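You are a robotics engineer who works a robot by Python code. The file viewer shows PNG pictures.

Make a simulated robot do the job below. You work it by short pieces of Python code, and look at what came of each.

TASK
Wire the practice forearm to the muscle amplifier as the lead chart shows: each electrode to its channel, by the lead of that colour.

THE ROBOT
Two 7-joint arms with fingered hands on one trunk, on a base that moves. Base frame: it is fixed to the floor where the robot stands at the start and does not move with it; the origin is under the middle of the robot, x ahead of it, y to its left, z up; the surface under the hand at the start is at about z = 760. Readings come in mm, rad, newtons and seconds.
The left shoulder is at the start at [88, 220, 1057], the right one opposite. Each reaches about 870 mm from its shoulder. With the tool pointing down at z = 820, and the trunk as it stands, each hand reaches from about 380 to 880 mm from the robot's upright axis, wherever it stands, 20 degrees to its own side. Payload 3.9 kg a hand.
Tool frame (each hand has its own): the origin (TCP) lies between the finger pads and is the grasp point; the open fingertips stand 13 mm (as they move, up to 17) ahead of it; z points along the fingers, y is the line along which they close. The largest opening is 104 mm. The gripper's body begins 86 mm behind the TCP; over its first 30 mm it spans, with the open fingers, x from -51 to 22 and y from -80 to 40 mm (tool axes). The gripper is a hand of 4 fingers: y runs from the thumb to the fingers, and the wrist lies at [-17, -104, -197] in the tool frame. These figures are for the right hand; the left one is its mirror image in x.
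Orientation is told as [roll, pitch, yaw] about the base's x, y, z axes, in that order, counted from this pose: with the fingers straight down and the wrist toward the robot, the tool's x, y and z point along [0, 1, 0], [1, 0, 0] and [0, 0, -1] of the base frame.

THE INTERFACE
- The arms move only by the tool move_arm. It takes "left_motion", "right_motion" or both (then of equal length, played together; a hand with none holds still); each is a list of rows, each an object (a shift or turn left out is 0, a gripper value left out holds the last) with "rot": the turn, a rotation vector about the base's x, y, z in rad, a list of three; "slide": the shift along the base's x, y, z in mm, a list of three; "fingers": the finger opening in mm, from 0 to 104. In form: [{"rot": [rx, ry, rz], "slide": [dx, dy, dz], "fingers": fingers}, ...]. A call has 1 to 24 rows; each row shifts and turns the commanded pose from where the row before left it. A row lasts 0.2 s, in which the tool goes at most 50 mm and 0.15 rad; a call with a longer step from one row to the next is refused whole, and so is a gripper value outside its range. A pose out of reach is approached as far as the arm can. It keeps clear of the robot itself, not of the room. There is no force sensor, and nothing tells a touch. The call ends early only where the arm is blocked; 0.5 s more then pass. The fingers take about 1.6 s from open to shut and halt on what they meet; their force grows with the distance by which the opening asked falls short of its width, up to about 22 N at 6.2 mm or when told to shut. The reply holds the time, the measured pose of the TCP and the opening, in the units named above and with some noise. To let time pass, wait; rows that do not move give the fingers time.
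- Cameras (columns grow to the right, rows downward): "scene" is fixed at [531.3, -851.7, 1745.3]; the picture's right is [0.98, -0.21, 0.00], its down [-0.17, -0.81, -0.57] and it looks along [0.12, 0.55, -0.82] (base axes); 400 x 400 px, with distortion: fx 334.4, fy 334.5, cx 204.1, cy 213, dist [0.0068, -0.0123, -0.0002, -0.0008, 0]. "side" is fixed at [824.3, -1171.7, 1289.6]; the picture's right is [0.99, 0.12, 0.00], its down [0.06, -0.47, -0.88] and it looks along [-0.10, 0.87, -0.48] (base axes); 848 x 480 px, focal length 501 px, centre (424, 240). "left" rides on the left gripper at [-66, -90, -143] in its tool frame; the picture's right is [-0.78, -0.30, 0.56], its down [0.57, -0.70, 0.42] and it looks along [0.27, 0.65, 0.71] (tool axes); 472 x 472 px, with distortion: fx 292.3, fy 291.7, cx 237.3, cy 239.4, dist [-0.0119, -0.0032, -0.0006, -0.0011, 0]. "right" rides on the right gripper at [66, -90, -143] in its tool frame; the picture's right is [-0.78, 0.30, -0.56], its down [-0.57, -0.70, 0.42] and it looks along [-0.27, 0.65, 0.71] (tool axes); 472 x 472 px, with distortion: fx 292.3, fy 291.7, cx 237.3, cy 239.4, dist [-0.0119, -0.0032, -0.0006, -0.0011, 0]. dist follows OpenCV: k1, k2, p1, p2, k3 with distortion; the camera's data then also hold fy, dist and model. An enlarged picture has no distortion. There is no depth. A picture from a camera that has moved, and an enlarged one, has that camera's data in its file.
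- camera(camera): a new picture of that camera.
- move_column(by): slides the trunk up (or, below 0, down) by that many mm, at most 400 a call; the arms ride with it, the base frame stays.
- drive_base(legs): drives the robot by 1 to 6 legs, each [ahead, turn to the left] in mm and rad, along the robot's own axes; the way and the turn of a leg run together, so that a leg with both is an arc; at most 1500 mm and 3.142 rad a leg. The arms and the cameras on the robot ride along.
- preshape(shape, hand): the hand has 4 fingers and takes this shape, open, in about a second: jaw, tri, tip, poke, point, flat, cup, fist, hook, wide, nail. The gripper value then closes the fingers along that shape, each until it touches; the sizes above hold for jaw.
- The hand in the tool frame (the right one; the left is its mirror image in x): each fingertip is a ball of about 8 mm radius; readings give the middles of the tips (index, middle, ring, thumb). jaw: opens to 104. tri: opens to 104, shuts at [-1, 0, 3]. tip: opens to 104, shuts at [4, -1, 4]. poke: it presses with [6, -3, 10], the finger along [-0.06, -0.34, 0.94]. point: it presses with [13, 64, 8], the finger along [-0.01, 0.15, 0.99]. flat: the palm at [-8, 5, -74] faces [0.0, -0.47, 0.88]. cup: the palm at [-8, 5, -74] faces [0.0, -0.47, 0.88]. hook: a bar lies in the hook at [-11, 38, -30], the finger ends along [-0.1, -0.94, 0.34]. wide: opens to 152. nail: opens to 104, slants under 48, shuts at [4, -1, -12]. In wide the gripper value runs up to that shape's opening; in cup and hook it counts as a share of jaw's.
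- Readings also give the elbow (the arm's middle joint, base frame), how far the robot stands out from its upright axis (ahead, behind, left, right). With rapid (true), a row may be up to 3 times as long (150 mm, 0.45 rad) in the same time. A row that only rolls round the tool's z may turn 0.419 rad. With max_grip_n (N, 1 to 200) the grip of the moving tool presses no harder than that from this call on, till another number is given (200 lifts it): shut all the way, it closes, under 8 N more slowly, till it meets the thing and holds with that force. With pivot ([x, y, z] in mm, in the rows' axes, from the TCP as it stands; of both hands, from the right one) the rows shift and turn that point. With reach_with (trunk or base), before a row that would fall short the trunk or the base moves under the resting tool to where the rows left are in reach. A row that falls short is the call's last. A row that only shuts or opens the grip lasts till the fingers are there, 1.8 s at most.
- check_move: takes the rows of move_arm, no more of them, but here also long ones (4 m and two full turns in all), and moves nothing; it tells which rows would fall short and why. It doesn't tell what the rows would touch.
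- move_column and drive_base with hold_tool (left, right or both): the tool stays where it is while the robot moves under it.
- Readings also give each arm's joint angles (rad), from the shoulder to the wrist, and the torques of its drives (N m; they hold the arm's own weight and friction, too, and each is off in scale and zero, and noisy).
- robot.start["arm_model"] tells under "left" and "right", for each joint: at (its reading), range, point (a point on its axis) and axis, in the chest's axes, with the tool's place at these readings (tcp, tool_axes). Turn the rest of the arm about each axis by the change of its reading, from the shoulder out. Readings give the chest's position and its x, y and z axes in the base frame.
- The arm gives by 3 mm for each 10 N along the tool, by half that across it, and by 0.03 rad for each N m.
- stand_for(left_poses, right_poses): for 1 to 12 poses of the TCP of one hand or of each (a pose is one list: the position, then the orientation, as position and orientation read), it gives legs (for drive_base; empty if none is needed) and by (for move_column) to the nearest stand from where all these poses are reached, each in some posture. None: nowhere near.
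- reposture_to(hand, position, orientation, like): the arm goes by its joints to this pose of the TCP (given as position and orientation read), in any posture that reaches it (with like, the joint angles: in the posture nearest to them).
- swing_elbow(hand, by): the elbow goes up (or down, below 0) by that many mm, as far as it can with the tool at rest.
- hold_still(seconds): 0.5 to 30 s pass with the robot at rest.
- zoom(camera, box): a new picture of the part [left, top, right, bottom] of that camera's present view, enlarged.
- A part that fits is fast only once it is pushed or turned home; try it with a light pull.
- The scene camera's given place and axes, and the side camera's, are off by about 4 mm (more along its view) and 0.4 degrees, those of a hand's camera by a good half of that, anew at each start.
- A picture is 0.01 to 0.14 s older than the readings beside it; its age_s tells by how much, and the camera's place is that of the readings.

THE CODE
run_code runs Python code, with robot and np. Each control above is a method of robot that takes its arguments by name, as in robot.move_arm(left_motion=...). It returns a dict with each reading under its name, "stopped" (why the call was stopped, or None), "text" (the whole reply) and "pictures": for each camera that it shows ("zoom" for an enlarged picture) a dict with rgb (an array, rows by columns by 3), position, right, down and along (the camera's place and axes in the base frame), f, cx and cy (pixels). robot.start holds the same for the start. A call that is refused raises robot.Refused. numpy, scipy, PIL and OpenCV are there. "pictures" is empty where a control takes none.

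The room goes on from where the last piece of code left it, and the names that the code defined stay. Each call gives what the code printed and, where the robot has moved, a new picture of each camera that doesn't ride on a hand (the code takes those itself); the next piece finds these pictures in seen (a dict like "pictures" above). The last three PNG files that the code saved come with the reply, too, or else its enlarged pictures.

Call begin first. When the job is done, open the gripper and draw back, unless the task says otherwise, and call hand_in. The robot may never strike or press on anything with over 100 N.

Request:
begin()

```text
The code runs in /workdir/runs/start0.
clock: 0.0
left_position: [592.4, 214.6, 1080.9]
left_orientation: [0.0, 0.0, -0.001]
left_grip_width: 103.8
left_shape: jaw
left_fingertips: [[-11.8, 59.0, 2.5], [10.7, 60.1, 4.2], [35.0, 60.2, 0.1], [0.0, -60.1, 1.2]]
left_joint angles: [1.061, 0.784, -0.23, 1.892, 0.874, -2.011, 0.707]
left_joint torques: [18.1, 5.32, 5.78, 0.34, -0.73, 0.61, -0.03]
left_elbow: [327.2, 371.9, 994.4]
right_position: [551.4, -251.3, 1015.3]
right_orientation: [0.001, 0.001, 0.002]
right_grip_width: 103.7
right_shape: jaw
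right_fingertips: [[12.5, 59.1, 2.9], [-10.9, 60.2, 3.5], [-35.2, 58.4, 0.2], [0.5, -60.0, 1.4]]
right_joint angles: [1.077, 1.506, -0.59, 1.819, -1.714, 1.408, -2.546]
right_joint torques: [11.63, 6.1, 8.43, -2.19, 0.4, -0.73, -0.01]
right_elbow: [201.4, -483.1, 1103.1]
trunk travel left (down, up): [-500.0, 440.0]
robot x, y, heading: [0.1, -0.7, 0.0]
stands out: [670.0, 235.0, 451.0, 550.0]
chest position: [0.4, -0.3, 1049.2]
chest axes: [[1.0, 0.0, -0.0002], [0.0, 1.0, 0.0001], [0.0002, -0.0001, 1.0]]
at 0 s; pictures: scene, side
```

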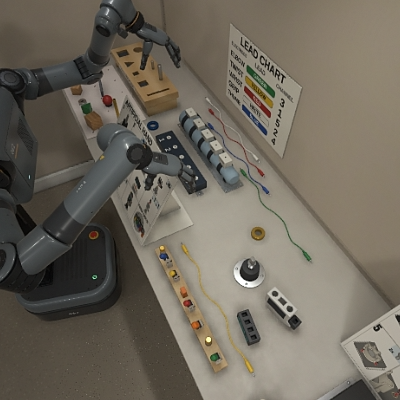

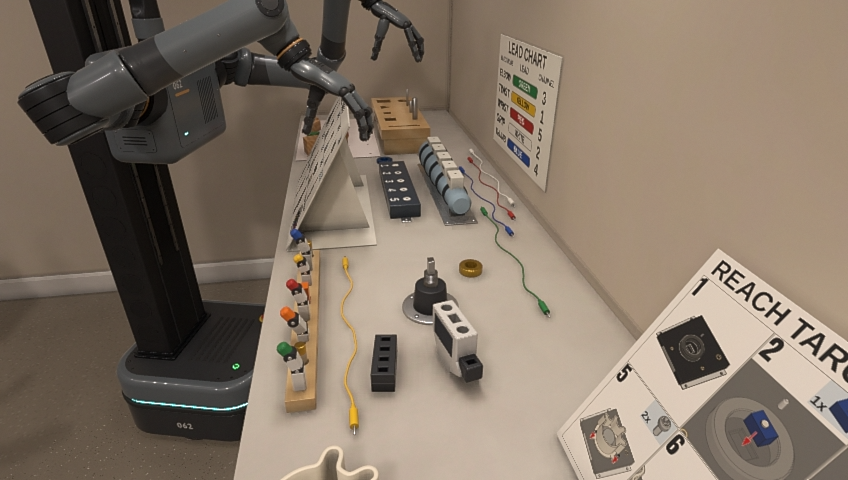

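```python
from PIL import Image
import time
def save(p,name,scale=1):
    im=Image.fromarray(np.asarray(p['rgb']).astype(np.uint8))
    if scale!=1: im=im.resize((int(im.width*scale),int(im.height*scale)),Image.LANCZOS)
    im.save(name)
print(robot.start.keys())
z=robot.zoom(camera='scene',box=[215,15,315,165]); save(z['pictures']['zoom'],'a.png'); print(z['text'])
z=robot.zoom(camera='scene',box=[140,85,290,235]); save(z['pictures']['zoom'],'b.png')
z=robot.zoom(camera='side',box=[360,120,540,255]); save(z['pictures']['zoom'],'c.png')
print({k:(v if k!='rgb' else v.shape) for k,v in z['pictures']['zoom'].items()})
```

```text
dict_keys(['stopped', 'text', 'clock', 'left_position', 'left_orientation', 'left_grip_width', 'left_shape', 'left_fingertips', 'left_joint angles', 'left_joint torques', 'left_elbow', 'right_position', 'right_orientation', 'right_grip_width', 'right_shape', 'right_fingertips', 'right_joint angles', 'right_joint torques', 'right_elbow', 'trunk travel left (down, up)', 'robot x, y, heading', 'stands out', 'chest position', 'chest axes', 'pictures', 'arm_model'])
2.67 times; it has an f, cx and cy of its own
{'position': array([  824.3, -1171.7,  1289.6]), 'right': array([0.993 , 0.1179, 0.    ]), 'down': array([ 0.0561, -0.4726, -0.8795]), 'along': array([-0.1037,  0.8734, -0.4759]), 'f': 1781.9, 'cx': 331.6, 'cy': 426.7, 'age_s': 0.04, 'rgb': (480, 848, 3)}
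at 0 s; pictures: a.png, b.png, c.png
```

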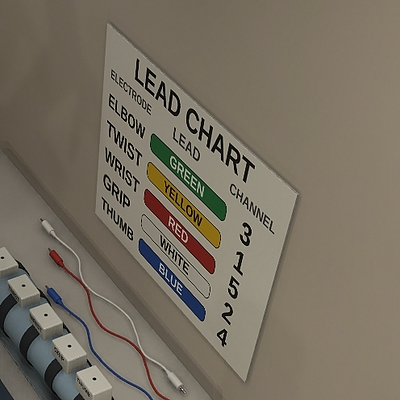

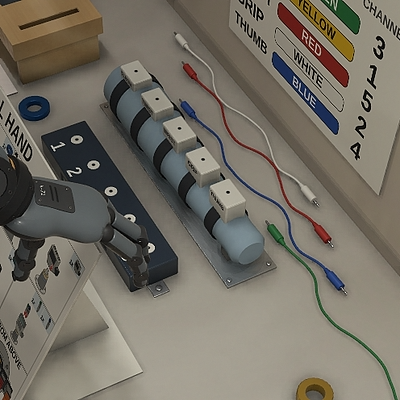

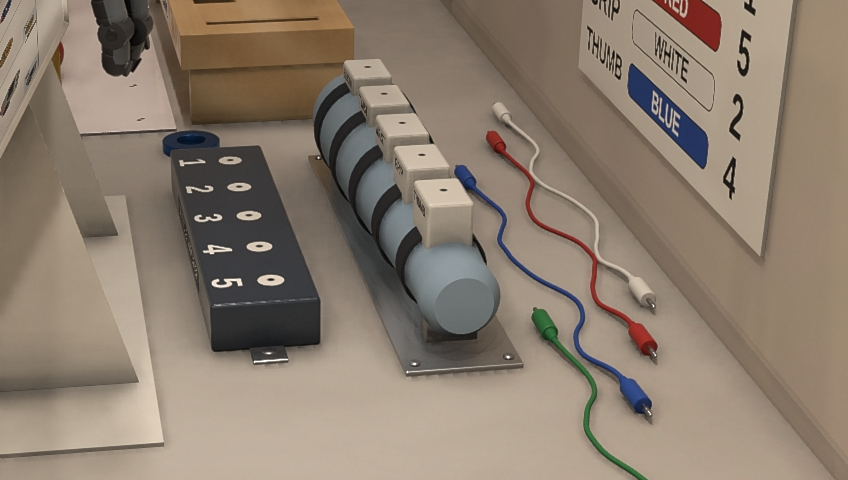

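```python
for c in ['left','right']:
    z=robot.camera(camera=c); p=z['pictures'][c]; save(p,c+'.png',2)
    print({k:(v if k!='rgb' else v.shape) for k,v in p.items()})
z=robot.zoom(camera='side',box=[490,25,575,195]); save(z['pictures']['zoom'],'c.png')
print(robot.start['arm_model'])
```

```text
{'position': array([ 502. ,  150. , 1224.4]), 'right': array([-0.296 , -0.7759, -0.5571]), 'down': array([-0.7022,  0.5722, -0.4239]), 'along': array([ 0.6476,  0.2658, -0.7141]), 'f': 292.3, 'cx': 237.3, 'cy': 239.4, 'fy': 291.7, 'dist': array([-0.0119, -0.0032, -0.0006, -0.0011,  0.    ]), 'model': 'radial', 'age_s': 0.025, 'rgb': (472, 472, 3)}
{'position': array([ 461.7, -184.2, 1159.7]), 'right': array([ 0.2966, -0.7765,  0.5559]), 'down': array([-0.7015, -0.5721, -0.4249]), 'along': array([ 0.648 , -0.2639, -0.7144]), 'f': 292.3, 'cx': 237.3, 'cy': 239.4, 'fy': 291.7, 'dist': array([-0.0119, -0.0032, -0.0006, -0.0011,  0.    ]), 'model': 'radial', 'age_s': 0.055, 'rgb': (472, 472, 3)}
{'left': {'at': [1.06081, 0.78278, -0.22986, 1.89211, 0.87406, -2.0101, 0.70616], 'range': [[-1.15192, 2.96706], [-0.40143, 2.56563], [-2.56563, 2.56563], [0.03491, 2.51327], [-2.86234, 2.86234], [-2.00713, 2.00713], [-3.00197, 3.00197]], 'point': [[69.8, 153.6, 0.1], [87.7, 220.0, 10.1], [154.7, 269.6, -13.8], [328.1, 372.4, -48.7], [387.4, 320.5, 32.4], [487.5, 231.3, 231.2], [520.6, 231.3, 187.3]], 'axis': [[0.0001, -0.9554, -0.2955], [0.488, -0.2579, 0.8339], [-0.773, -0.5713, 0.2757], [0.2835, -0.6999, -0.6556], [-0.2943, 0.5872, -0.7541], [-0.5181, -0.761, -0.3904], [-0.6017, -0.0001, 0.7987]], 'slides': [False, False, False, False, False, False, False], 'tcp': [591.9, 214.5, 34.7], 'tool_axes': [[-0.0002, 1.0, -0.0001], [1.0, 0.0002, -0.0001], [-0.0001, -0.0001, -1.0]]}, 'right': {'at':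 [1.076, 1.50709, -0.59044, 1.81881, -1.71322, 1.409, -2.54696], 'range': [[-1.15192, 2.96706], [-0.40143, 2.56563], [-2.56563, 2.56563], [0.03491, 2.51327], [-2.86234, 2.86234], [-2.00713, 2.00713], [-3.00197, 3.00197]], 'point': [[69.8, -153.5, 0.1], [87.8, -219.8, 10.4], [115.0, -301.6, 20.4], [203.8, -482.5, 55.7], [300.8, -446.9, 101.6], [446.8, -267.7, 165.1], [479.9, -267.7, 121.2]], 'axis': [[-0.0001, -0.9553, 0.2956], [-0.4747, -0.2601, -0.8409], [0.3131, -0.9428, 0.1149], [-0.4191, -0.0286, 0.9075], [0.7493, 0.5536, 0.3635], [-0.4481, 0.828, -0.3372], [0.602, 0.0006, -0.7985]], 'slides': [False, False, False, False, False, False, False], 'tcp': [551.3, -250.8, -31.4], 'tool_axes': [[-0.0009, 1.0, 0.0], [1.0, 0.0009, 0.0002], [0.0002, 0.0, -1.0]]}}
at 0 s; pictures: left.png, right.png, c.png
```

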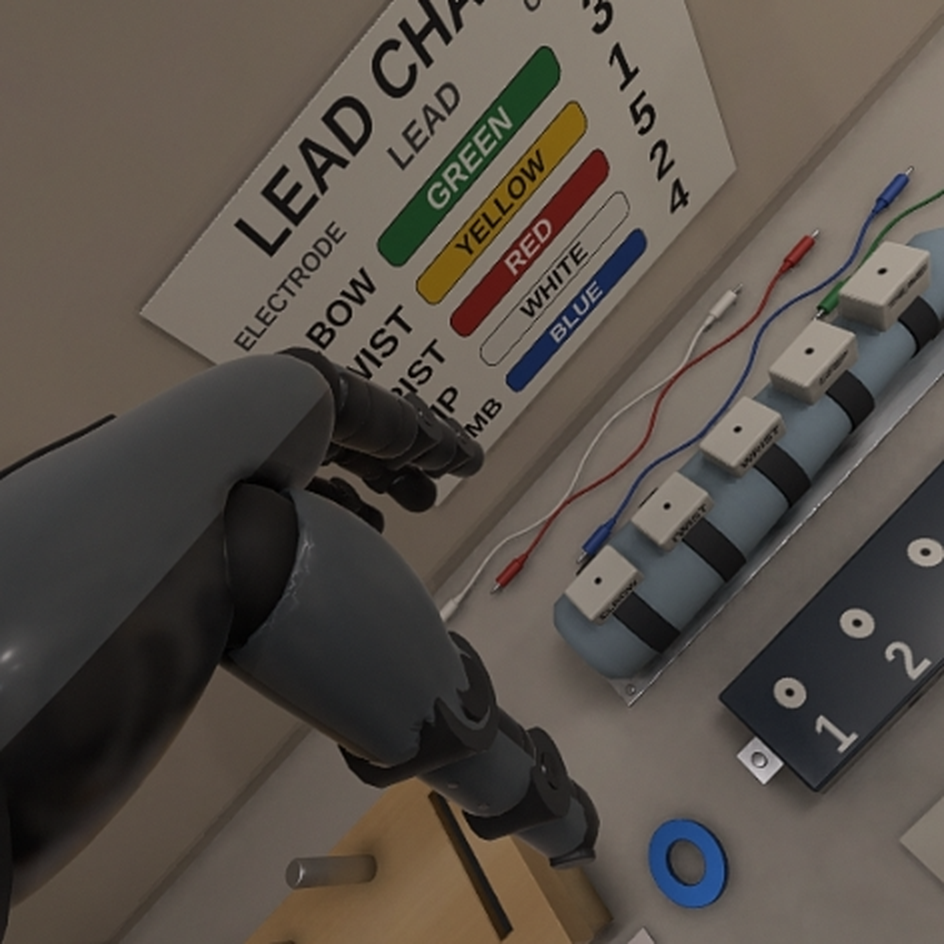

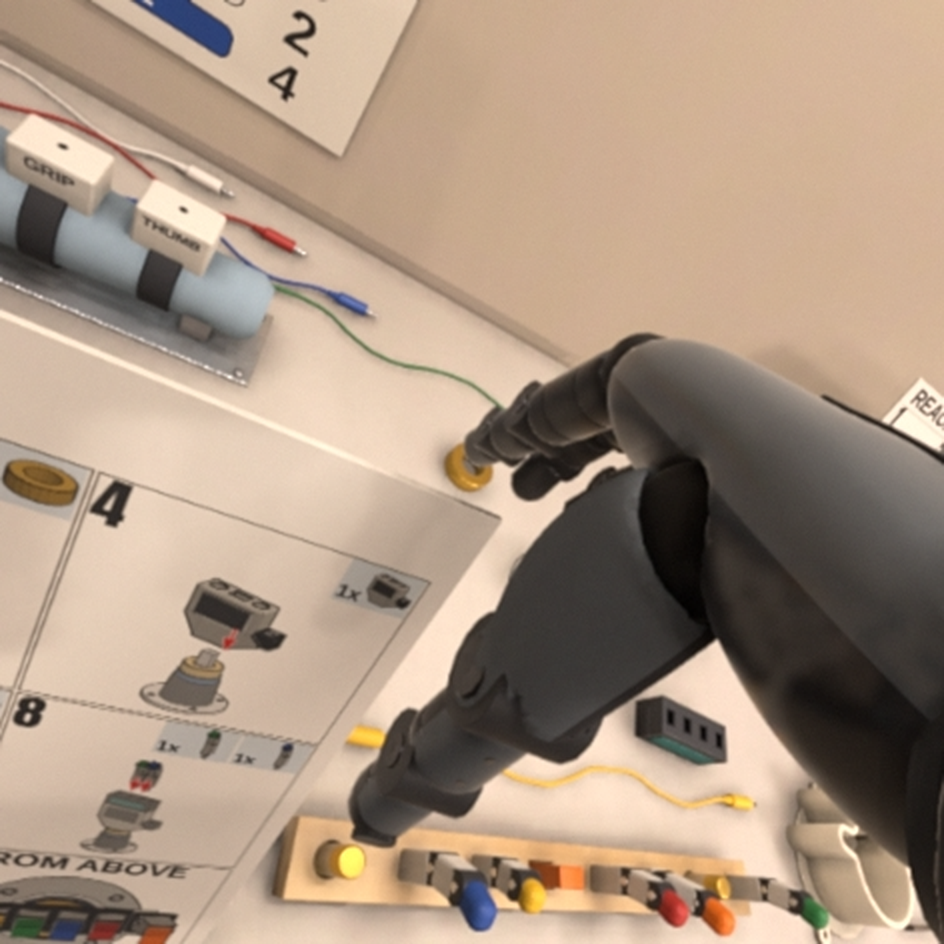

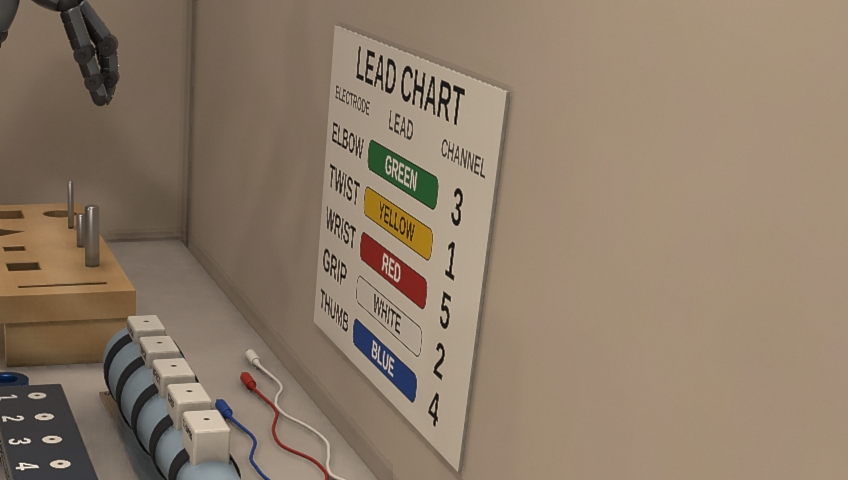

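```python
import cv2
from scipy.spatial.transform import Rotation as Rot
def ray(p,u,v):
    fx=p['f']; fy=p.get('fy',fx)
    if 'dist' in p and p['dist'] is not None:
        K=np.array([[fx,0,p['cx']],[0,fy,p['cy']],[0,0,1.]])
        x,y=cv2.undistortPoints(np.array([[[u,v]]],float),K,np.asarray(p['dist'],float))[0,0]
    else:
        x=(u-p['cx'])/fx; y=(v-p['cy'])/fy
    d=x*np.asarray(p['right'])+y*np.asarray(p['down'])+np.asarray(p['along'])
    return np.asarray(p['position'],float), d/np.linalg.norm(d)
def onz(p,u,v,z):
    o,d=ray(p,u,v); return o+d*(z-o[2])/d[2]
def tri(obs):
    A=np.zeros((3,3)); b=np.zeros(3); rs=[]
    for p,u,v in obs:
        o,d=ray(p,u,v); M=np.eye(3)-np.outer(d,d); A+=M; b+=M@o; rs.append((o,M))
    X=np.linalg.solve(A,b)
    return X,[round(float(np.linalg.norm(M@(X-o))),2) for o,M in rs]
def proj(p,X):
    X=np.asarray(X,float)-p['position']
    R=np.array([p['right'],p['down'],p['along']]); c=np.linalg.inv(R.T)@X
    x,y=c[0]/c[2],c[1]/c[2]
    if 'dist' in p and p['dist'] is not None:
        k1,k2,p1,p2,k3=p['dist']; r2=x*x+y*y; f=1+k1*r2+k2*r2*r2+k3*r2**3
        x,y=x*f+2*p1*x*y+p2*(r2+2*x*x), y*f+p1*(r2+2*y*y)+2*p2*x*y
    return np.array([p['f']*x+p['cx'],p.get('fy',p['f'])*y+p['cy']])
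def zoom(c,box,name=None,scale=1):
    p=robot.zoom(camera=c,box=[int(round(b)) for b in box])['pictures']['zoom']
    if name: save(p,name,scale)
    return p
def cam(c,name=None,scale=2):
    p=robot.camera(camera=c)['pictures'][c]
    if name: save(p,name,scale)
    return p
np.set_printoptions(precision=2,suppress=True,linewidth=150)
S1=zoom('side',[360,120,540,255])
L0=cam('left')
sc=cam('scene')
C1=zoom('scene',[140,85,290,235])
el={'ELBOW':[(S1,367,67),(L0,598/2,580/2),(C1,135,71)],'TWIST':[(S1,382,92),(L0,667/2,506/2),(C1,157,101)],'WRIST':[(S1,401,122),(L0,738/2,429/2),(C1,179,129)],'GRIP':[(S1,422,154),(L0,808/2,351/2),(C1,203,158)],'THUMB':[(S1,443,190),(L0,882/2,271/2),(C1,227,192)],
 '1':[(S1,230,160),(L0,790/2,692/2),(C1,77,139)],'2':[(S1,239,187),(L0,857/2,622/2),(C1,94,165)],'3':[(S1,249,215),(L0,925/2,551/2),(C1,112,191)],'4':[(S1,259,246),(C1,131,218)],'5':[(S1,270,280),(C1,150,247)],
 'wtipR':[(S1,655,310),(L0,741/2,287/2),(C1,318,205)],'rtipR':[(S1,657,361),(L0,817/2,231/2),(C1,334,246)],'btipR':[(S1,650,420),(L0,912/2,168/2),(C1,347,295)],
 'rtipL':[(L0,493/2,591/2),(C1,181,62)],'btipL':[(L0,577/2,561/2),(C1,179,98)]}
for k,o in el.items(): print(k,*tri(o))
zoom('side',[310,240,400,300],'a.png')
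zoom('side',[310,390,400,450],'b.png')
zoom('side',[470,185,560,245],'c.png')
```

```text
ELBOW [693.69 231.83 860.98] [7.44, 5.29, 12.67]
TWIST [712.92 163.87 860.31] [7.77, 5.09, 12.42]
WRIST [732.61  97.06 860.2 ] [7.12, 5.02, 11.87]
GRIP [752.89  31.28 860.3 ] [7.07, 5.13, 12.05]
THUMB [771.62 -36.95 859.52] [6.51, 4.26, 10.58]
1 [590.06 170.15 800.33] [7.71, 5.61, 13.18]
2 [606.96 112.47 799.15] [7.56, 5.18, 12.63]
3 [623.97  55.15 799.06] [7.46, 5.36, 12.72]
4 [643.72  -8.88 804.35] [10.38, 10.38]
5 [659.9  -66.   803.67] [10.1, 10.1]
wtipR [922.39  -4.68 764.5 ] [6.62, 6.04, 12.42]
rtipR [921.45 -84.65 763.94] [7.59, 4.87, 12.27]
btipR [ 913.12 -171.71  764.41] [7.09, 3.92, 10.78]
rtipL [796.85 353.94 765.44] [9.85, 9.85]
btipL [773.14 264.24 767.91] [10.02, 10.02]
at 0 s; pictures: a.png, b.png, c.png
```

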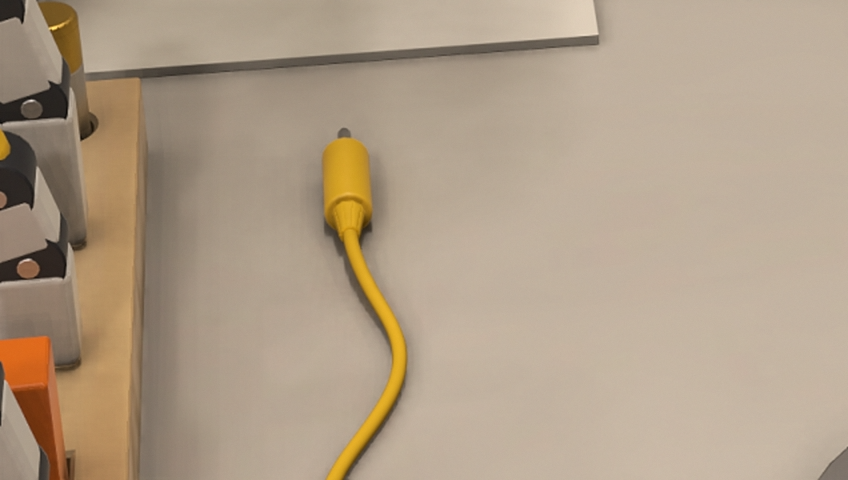

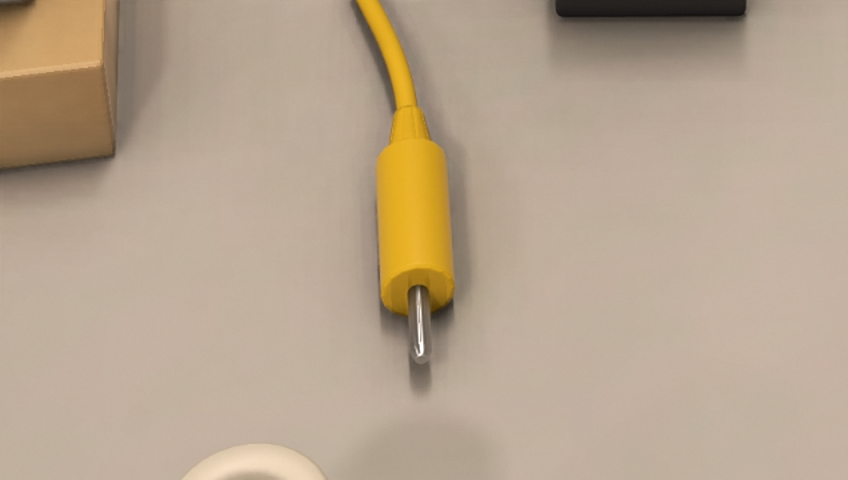

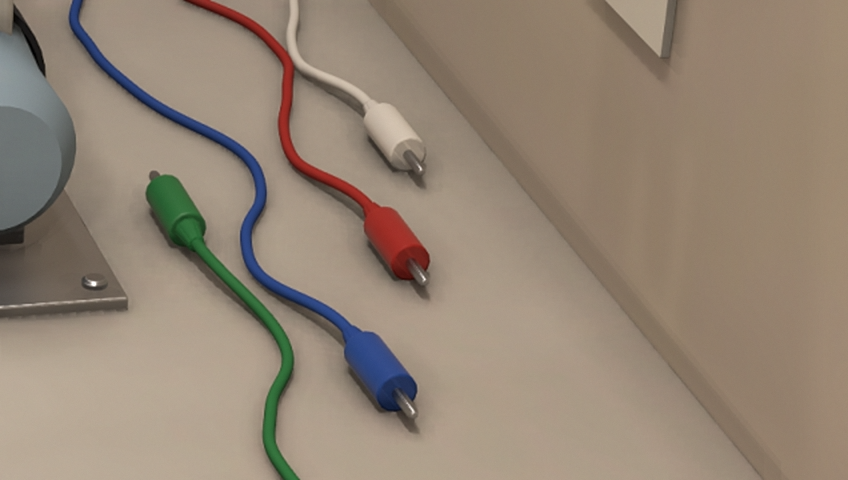

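```python
ims=[]
for s in ['tri','tip','nail']:
    r=robot.preshape(shape=s,hand='left'); print(s,'open',r['left_fingertips'],r['left_grip_width'])
    for g in [30,15]:
        r=robot.move_arm(left_motion=[{'fingers':g}]); print(s,g,r['left_fingertips'],r['left_grip_width'])
    a=zoom('side',[350,0,440,75]); b=cam('left'); c=zoom('scene',[110,5,200,85])
    row=np.hstack([np.asarray(Image.fromarray(a['rgb'][:,130:720]).resize((590,472))),b['rgb'],np.asarray(Image.fromarray(c['rgb']).resize((472,472)))])
    Image.fromarray(row).save(s+'.png')
print(r['text'])
```

```text
tri open [[-11.8, 59.0, 2.5], [10.7, 60.1, 4.2], [30.7, -8.0, -49.7], [0.0, -60.1, 1.2]] 103.9
tri 30 [[-8.5, 22.2, 5.1], [11.5, 22.6, 2.8], [29.9, -7.4, -54.2], [-0.3, -22.1, 1.9]] 29.2
tri 15 [[-7.9, 14.6, 4.2], [12.0, 15.9, 3.9], [29.9, -7.4, -54.2], [-0.6, -16.6, 3.3]] 14.2
tip open [[-11.6, 57.4, 2.5], [10.9, -3.6, -43.5], [29.9, -7.4, -54.2], [0.4, -57.8, 1.5]] 97.3
tip 30 [[-8.2, 19.1, 5.0], [10.5, -3.0, -46.5], [30.0, -7.1, -55.3], [-0.8, -20.5, 3.2]] 28.4
tip 15 [[-7.8, 6.4, 1.1], [11.2, -3.2, -47.7], [30.2, -7.7, -55.5], [-0.5, -7.9, 0.7]] 15.4
nail open [[-11.9, 57.4, 3.3], [11.3, -3.2, -46.4], [30.3, -6.8, -54.2], [0.4, -59.2, 2.8]] 96.5
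nail 30 [[-9.0, 21.0, -12.1], [11.2, -3.9, -47.4], [30.3, -6.8, -54.2], [-1.2, -22.7, -12.9]] 28.2
nail 15 [[-8.4, 13.8, -12.0], [10.7, -4.2, -44.7], [30.5, -8.2, -54.4], [-1.3, -16.3, -13.1]] 16.3
clock: 12.7
left_position: [592.4, 214.6, 1080.9]
left_orientation: [0.0, 0.0, -0.001]
left_grip_width: 16.3
left_shape: nail
left_fingertips: [[-8.4, 13.8, -12.0], [10.7, -4.2, -44.7], [30.5, -8.2, -54.4], [-1.3, -16.3, -13.1]]
left_joint angles: [1.061, 0.784, -0.23, 1.892, 0.874, -2.011, 0.707]
left_joint torques: [18.4, 6.08, 5.81, 0.68, -0.69, 0.62, -0.01]
left_elbow: [327.2, 371.9, 994.4]
right_position: [551.3, -251.3, 1015.3]
right_orientation: [0.001, 0.001, 0.002]
right_grip_width: 103.7
right_shape: jaw
right_fingertips: [[12.5, 59.1, 2.9], [-10.9, 60.2, 3.5], [-35.2, 58.4, 0.2], [0.5, -60.0, 1.4]]
right_joint angles: [1.077, 1.506, -0.59, 1.819, -1.714, 1.408, -2.546]
right_joint torques: [11.41, 6.22, 8.67, -1.77, 0.42, -0.79, -0.06]
right_elbow: [201.4, -483.1, 1103.1]
left joints allow a turn about the tool's z of: [1.92, -2.269]
trunk travel left (down, up): [-500.0, 440.0]
robot x, y, heading: [0.1, -0.7, 0.0]
stands out: [651.0, 235.0, 451.0, 550.0]
chest position: [0.4, -0.3, 1049.2]
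chest axes: [[1.0, 0.0, -0.0002], [0.0, 1.0, 0.0], [0.0002, 0.0, 1.0]]
at 13 s; pictures: scene, side, tri.png, tip.png, nail.png
```

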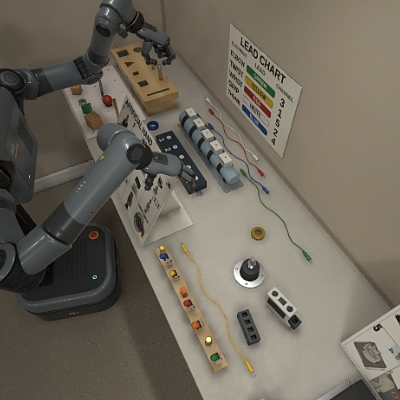

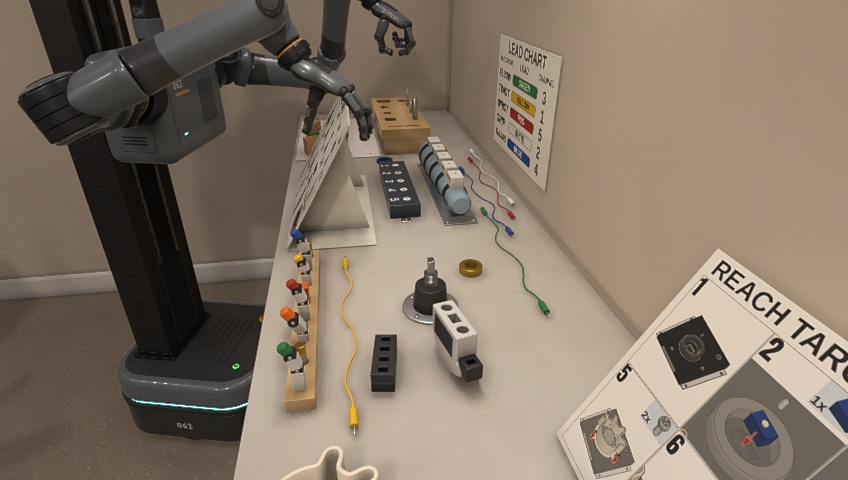

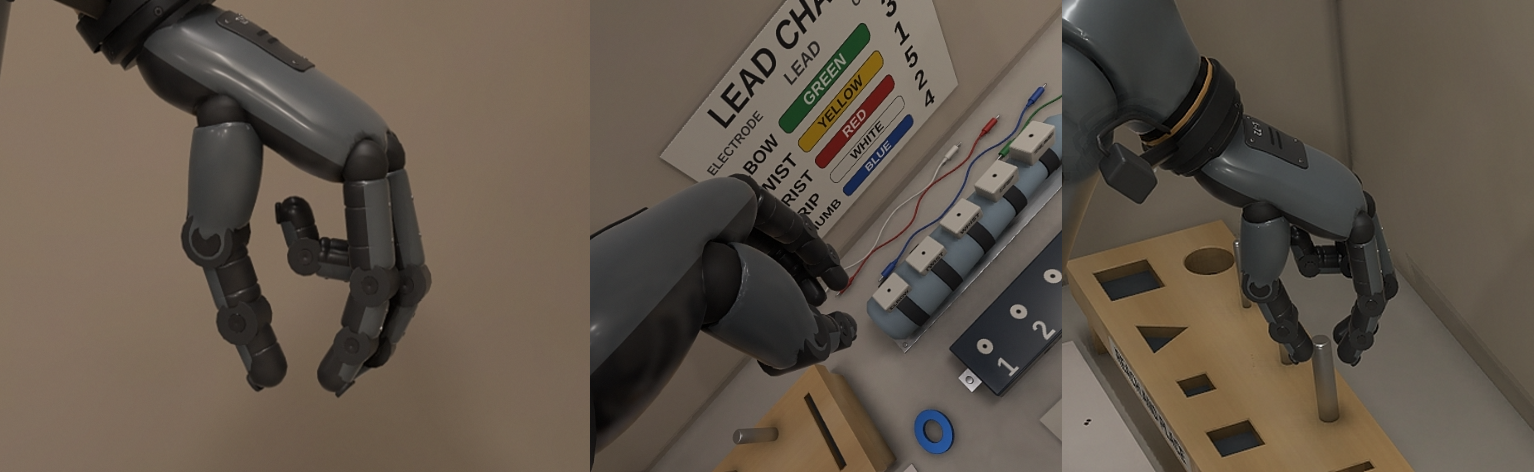

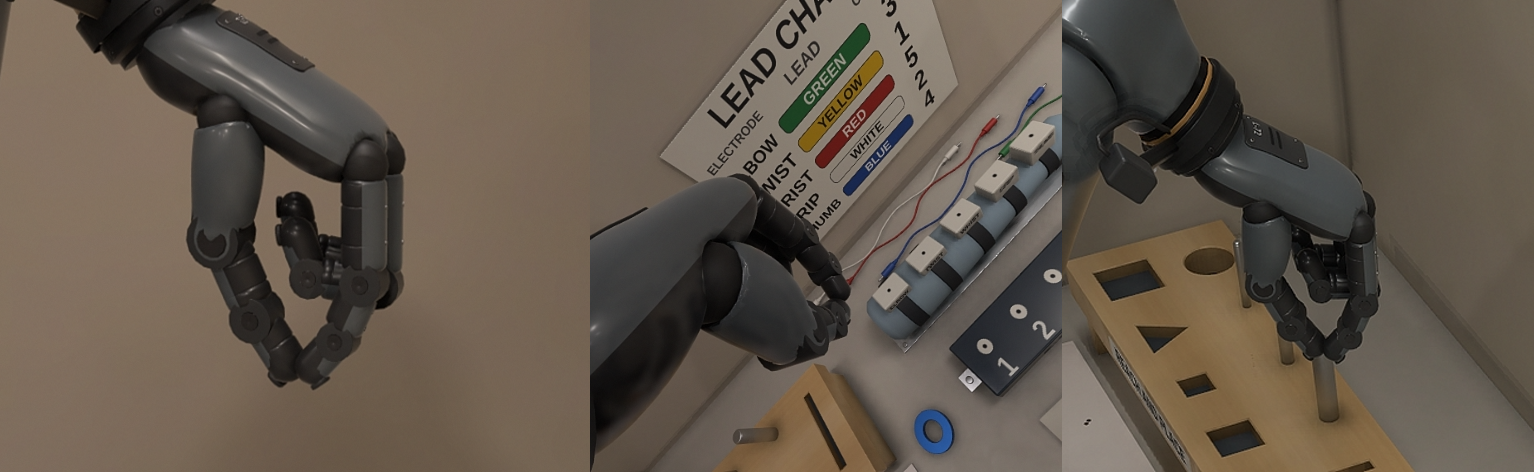

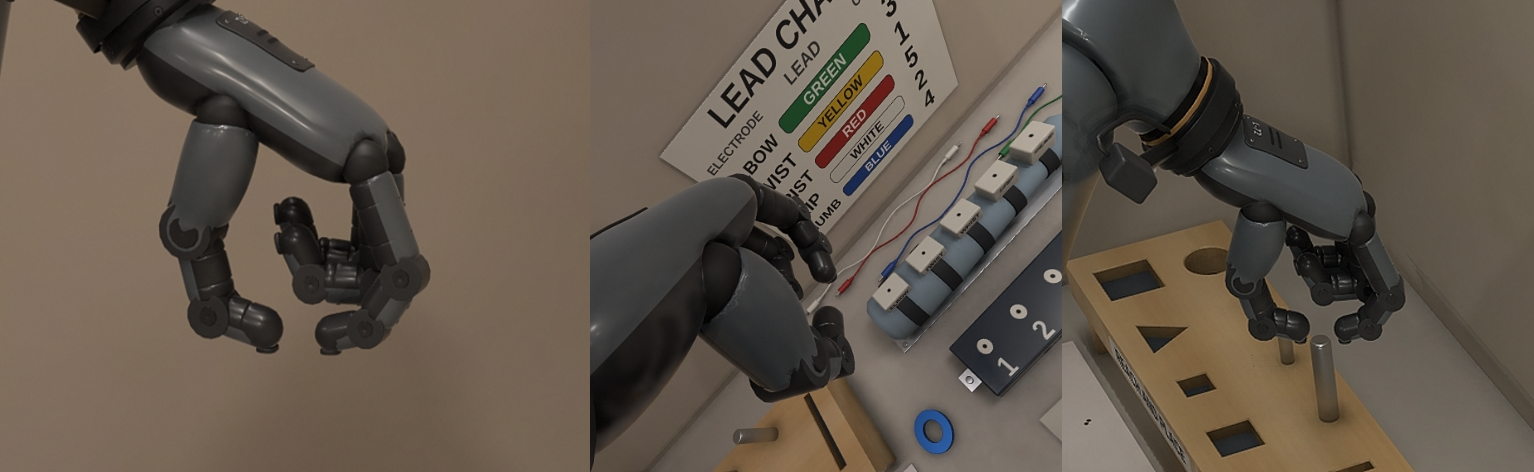

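```python
S=cam('side'); R0=cam('right')
th=np.radians(16.2); U=np.array([np.cos(th),np.sin(th),0]); V=np.array([-np.sin(th),np.cos(th),0]); Z=np.array([0,0,1.])
def uv(X): X=np.asarray(X); return np.array([X@U,X@V,X[2]])
for n,(a,b) in dict(edge1=(235,478),edge2=(270,280),edge3=(297,130),wall1=(640,338),wall2=(452,112),base1=(376,244),base2=(360,176),base3=(288,249),ring=(470,272),spindle=(430,308),yelL=(345,262),yelR=(353,418),grL=(484,212),grR=(543,306),box1=(391,152),box2=(430,151),bluering=(385,162)).items():
    print(n,uv(onz(S,a,b,762)))
print('signtop',*tri([(R0,250,259),(S,349,103)]))
print(uv(tri([(R0,250,259),(S,349,103)])[0]))
zoom('side',[270,80,430,260],'a.png')
zoom('scene',[100,80,220,260],'b.png',2)
zoom('scene',[0,180,160,340],'c.png',2)
```

```text
edge1 [ 308.21 -938.05  762.  ]
edge2 [ 304.98 -504.47  762.  ]
edge3 [299.02 533.07 762.  ]
wall1 [ 915.85 -780.87  762.  ]
wall2 [924.84 699.51 762.  ]
base1 [ 518.18 -394.17  762.  ]
base2 [505.39  21.33 762.  ]
base3 [ 330.5  -385.48  762.  ]
ring [ 692.41 -539.42  762.  ]
spindle [ 593.48 -644.31  762.  ]
yelL [ 449.44 -460.08  762.  ]
yelR [ 449.03 -870.53  762.  ]
grL [ 794.23 -274.29  762.  ]
grR [ 792.86 -671.36  762.  ]
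box1 [617.02 221.98 762.  ]
box2 [744.82 211.14 762.  ]
bluering [588.33 128.8  762.  ]
signtop [ 559.88 -230.46 1058.75] [9.83, 9.83]
[ 473.35 -377.51 1058.75]
at 13 s; pictures: a.png, b.png, c.png
```

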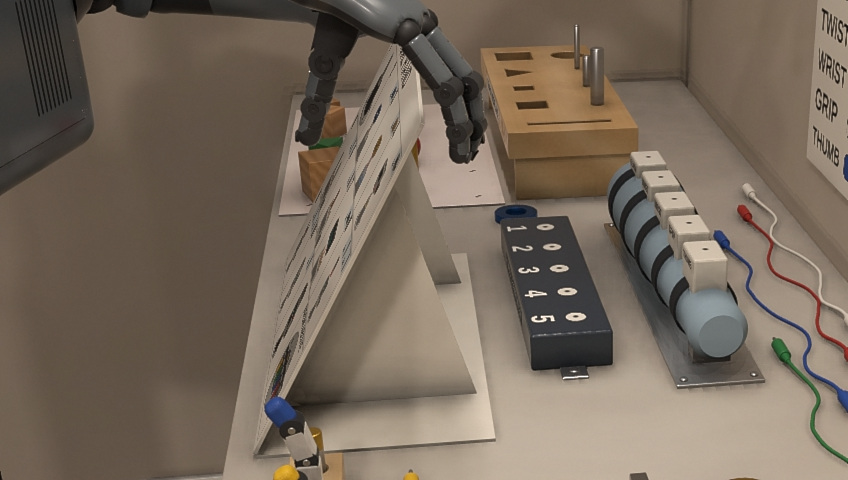

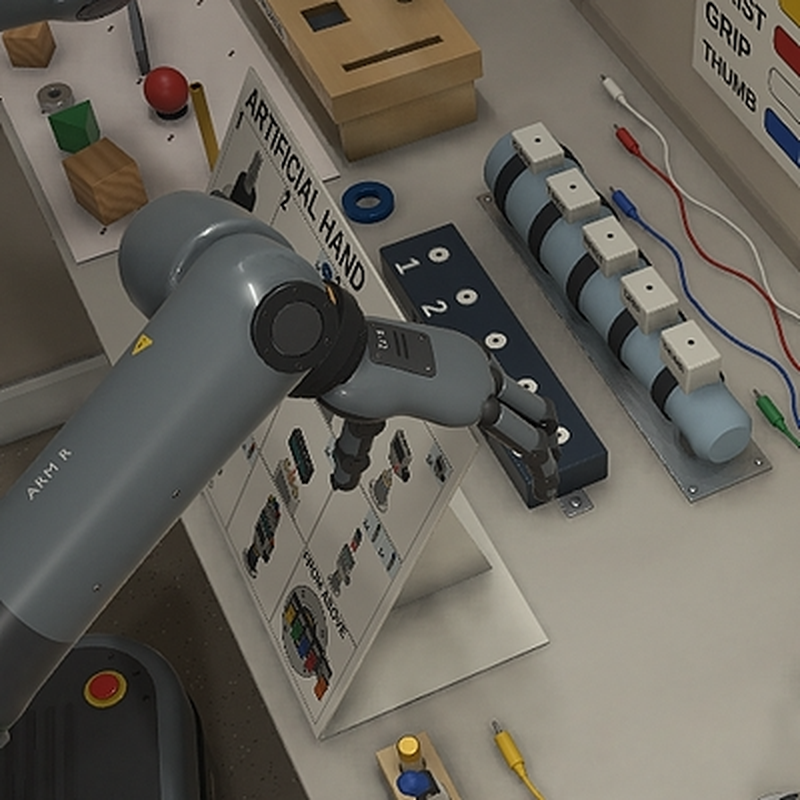

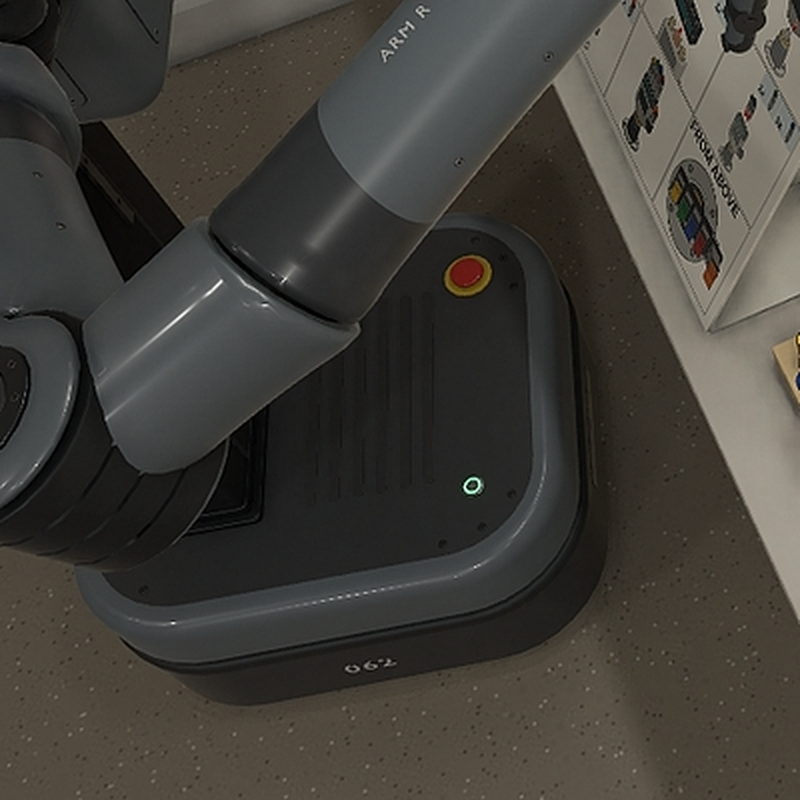

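```python
r=robot.move_column(by=250); print(r['text'])
r=robot.check_move(left_motion=[{'slide':[50,-50,-50]}]); print(r['text']); print(r.keys())
```

```text
clock: 16.3
left_position: [592.3, 214.7, 1330.8]
left_orientation: [0.0, 0.002, -0.001]
left_grip_width: 15.6
left_shape: nail
left_fingertips: [[-8.4, 13.8, -12.0], [10.7, -4.2, -44.7], [29.9, -6.8, -54.5], [-0.1, -15.4, -12.6]]
left_joint angles: [1.065, 0.78, -0.23, 1.89, 0.874, -2.012, 0.705]
left_joint torques: [18.45, 5.58, 5.74, 0.34, -0.74, 0.51, -0.06]
left_elbow: [328.0, 372.1, 1246.4]
right_position: [551.9, -251.0, 1264.5]
right_orientation: [0.001, 0.002, 0.002]
right_grip_width: 103.7
right_shape: jaw
right_fingertips: [[12.5, 59.1, 2.9], [-10.9, 60.2, 3.5], [-35.2, 60.3, 0.1], [0.5, -60.0, 1.4]]
right_joint angles: [1.075, 1.504, -0.585, 1.817, -1.714, 1.414, -2.548]
right_joint torques: [12.27, 6.78, 8.29, -1.93, 0.44, -0.66, -0.08]
right_elbow: [206.3, -482.9, 1350.5]
trunk travel left (down, up): [-750.0, 190.0]
robot x, y, heading: [0.1, -0.7, 0.0]
stands out: [651.0, 235.0, 450.0, 550.0]
chest position: [-0.0, 0.5, 1295.1]
chest axes: [[1.0, 0.0, -0.0007], [0.0, 1.0, 0.0002], [0.0007, -0.0002, 1.0]]
every row is in reach
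left fingertips at the last pose, as now bent (base frame): [[656.0, 156.0, 1294.0], [638.0, 175.0, 1327.0], [635.0, 194.0, 1336.0], [626.0, 163.0, 1295.0]]
dict_keys(['stopped', 'text', 'every row is in reach', 'left fingertips at the last pose, as now bent (base frame)', 'pictures'])
at 16 s; pictures: scene, side
```

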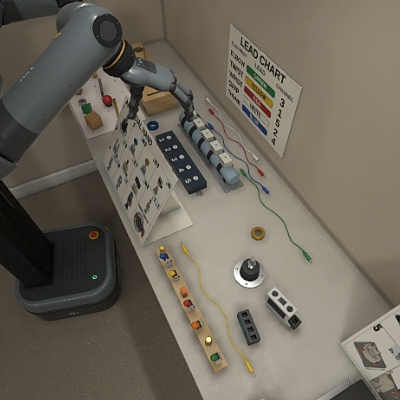

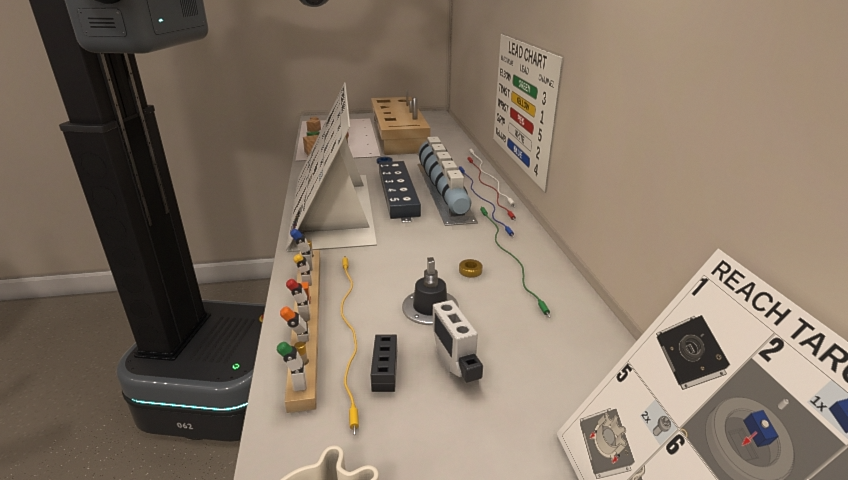

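```python
AM=robot.start['arm_model']
R0T=np.array([[0,1,0],[1,0,0],[0,0,-1.]])  # columns tool axes
def rpy2R(o): return Rot.from_euler('xyz',o).as_matrix()@R0T
def R2rpy(R): return Rot.from_matrix(R@R0T.T).as_euler('xyz')
def rod(a,t):
    K=np.array([[0,-a[2],a[1]],[a[2],0,-a[0]],[-a[1],a[0],0]]); return np.eye(3)+np.sin(t)*K+(1-np.cos(t))*K@K
MD={h:dict(at=np.array(AM[h]['at']),rng=np.array(AM[h]['range']),pt=np.array(AM[h]['point']),ax=np.array([np.array(a)/np.linalg.norm(a) for a in AM[h]['axis']]),tcp=np.array(AM[h]['tcp']),R=np.array(AM[h]['tool_axes']).T) for h in AM}
def fk(h,q,ch):
    m=MD[h]; R=ch[1].copy(); t=ch[0].copy(); P=[];A=[]
    for i in range(7):
        p=R@m['pt'][i]+t; a=R@m['ax'][i]; P.append(p); A.append(a)
        Q=rod(a,q[i]-m['at'][i]); R=Q@R; t=Q@(t-p)+p
    return R@m['tcp']+t, R@m['R'], np.array(P), np.array(A)
ST={}
def upd(r):
    if 'left_position' in r: ST.update({k:v for k,v in r.items() if k not in('pictures',)})
    return r
def chest(): return (np.array(ST['chest position'],float),np.array(ST['chest axes'],float).T)
def pos(h): return np.array(ST[h+'_position'],float)
def ori(h): return rpy2R(ST[h+'_orientation'])
def jq(h): return np.array(ST[h+'_joint angles'],float)
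upd(robot.hold_still(seconds=0.5))
for h in ['left','right']:
    p,R,P,A=fk(h,jq(h),chest()); print(h,p,pos(h)); print(R-ori(h)); print(P)
S=cam('side'); SC=cam('scene'); SREF=S; SCREF=SC
a=zoom('scene',[100,85,220,255],'a.png',2)
b=zoom('side',[270,70,430,260],'b.png')
c=zoom('side',[100,280,280,450],'c.png')
```

```text
left [ 591.43  214.55 1330.89] [ 591.8  214.2 1330.5]
[[-0. -0. -0.]
 [ 0.  0.  0.]
 [ 0. -0.  0.]]
[[  69.3   154.2  1295.18]
 [  87.26  220.57 1305.26]
 [ 154.54  269.88 1281.56]
 [ 328.47  371.96 1247.2 ]
 [ 387.63  320.19 1328.49]
 [ 487.43  231.35 1527.6 ]
 [ 520.44  231.34 1483.64]]
right [ 551.04 -250.49 1265.63] [ 551.6 -250.9 1264.9]
[[-0.  0.  0.]
 [ 0.  0. -0.]
 [-0.  0. -0.]]
[[  69.3  -152.9  1295.18]
 [  87.31 -219.19 1305.49]
 [ 114.75 -300.93 1315.37]
 [ 204.01 -481.63 1350.54]
 [ 300.78 -446.24 1397.08]
 [ 446.48 -267.35 1462.1 ]
 [ 479.6  -267.35 1418.21]]
at 17 s; pictures: scene, side, a.png, b.png, c.png
```

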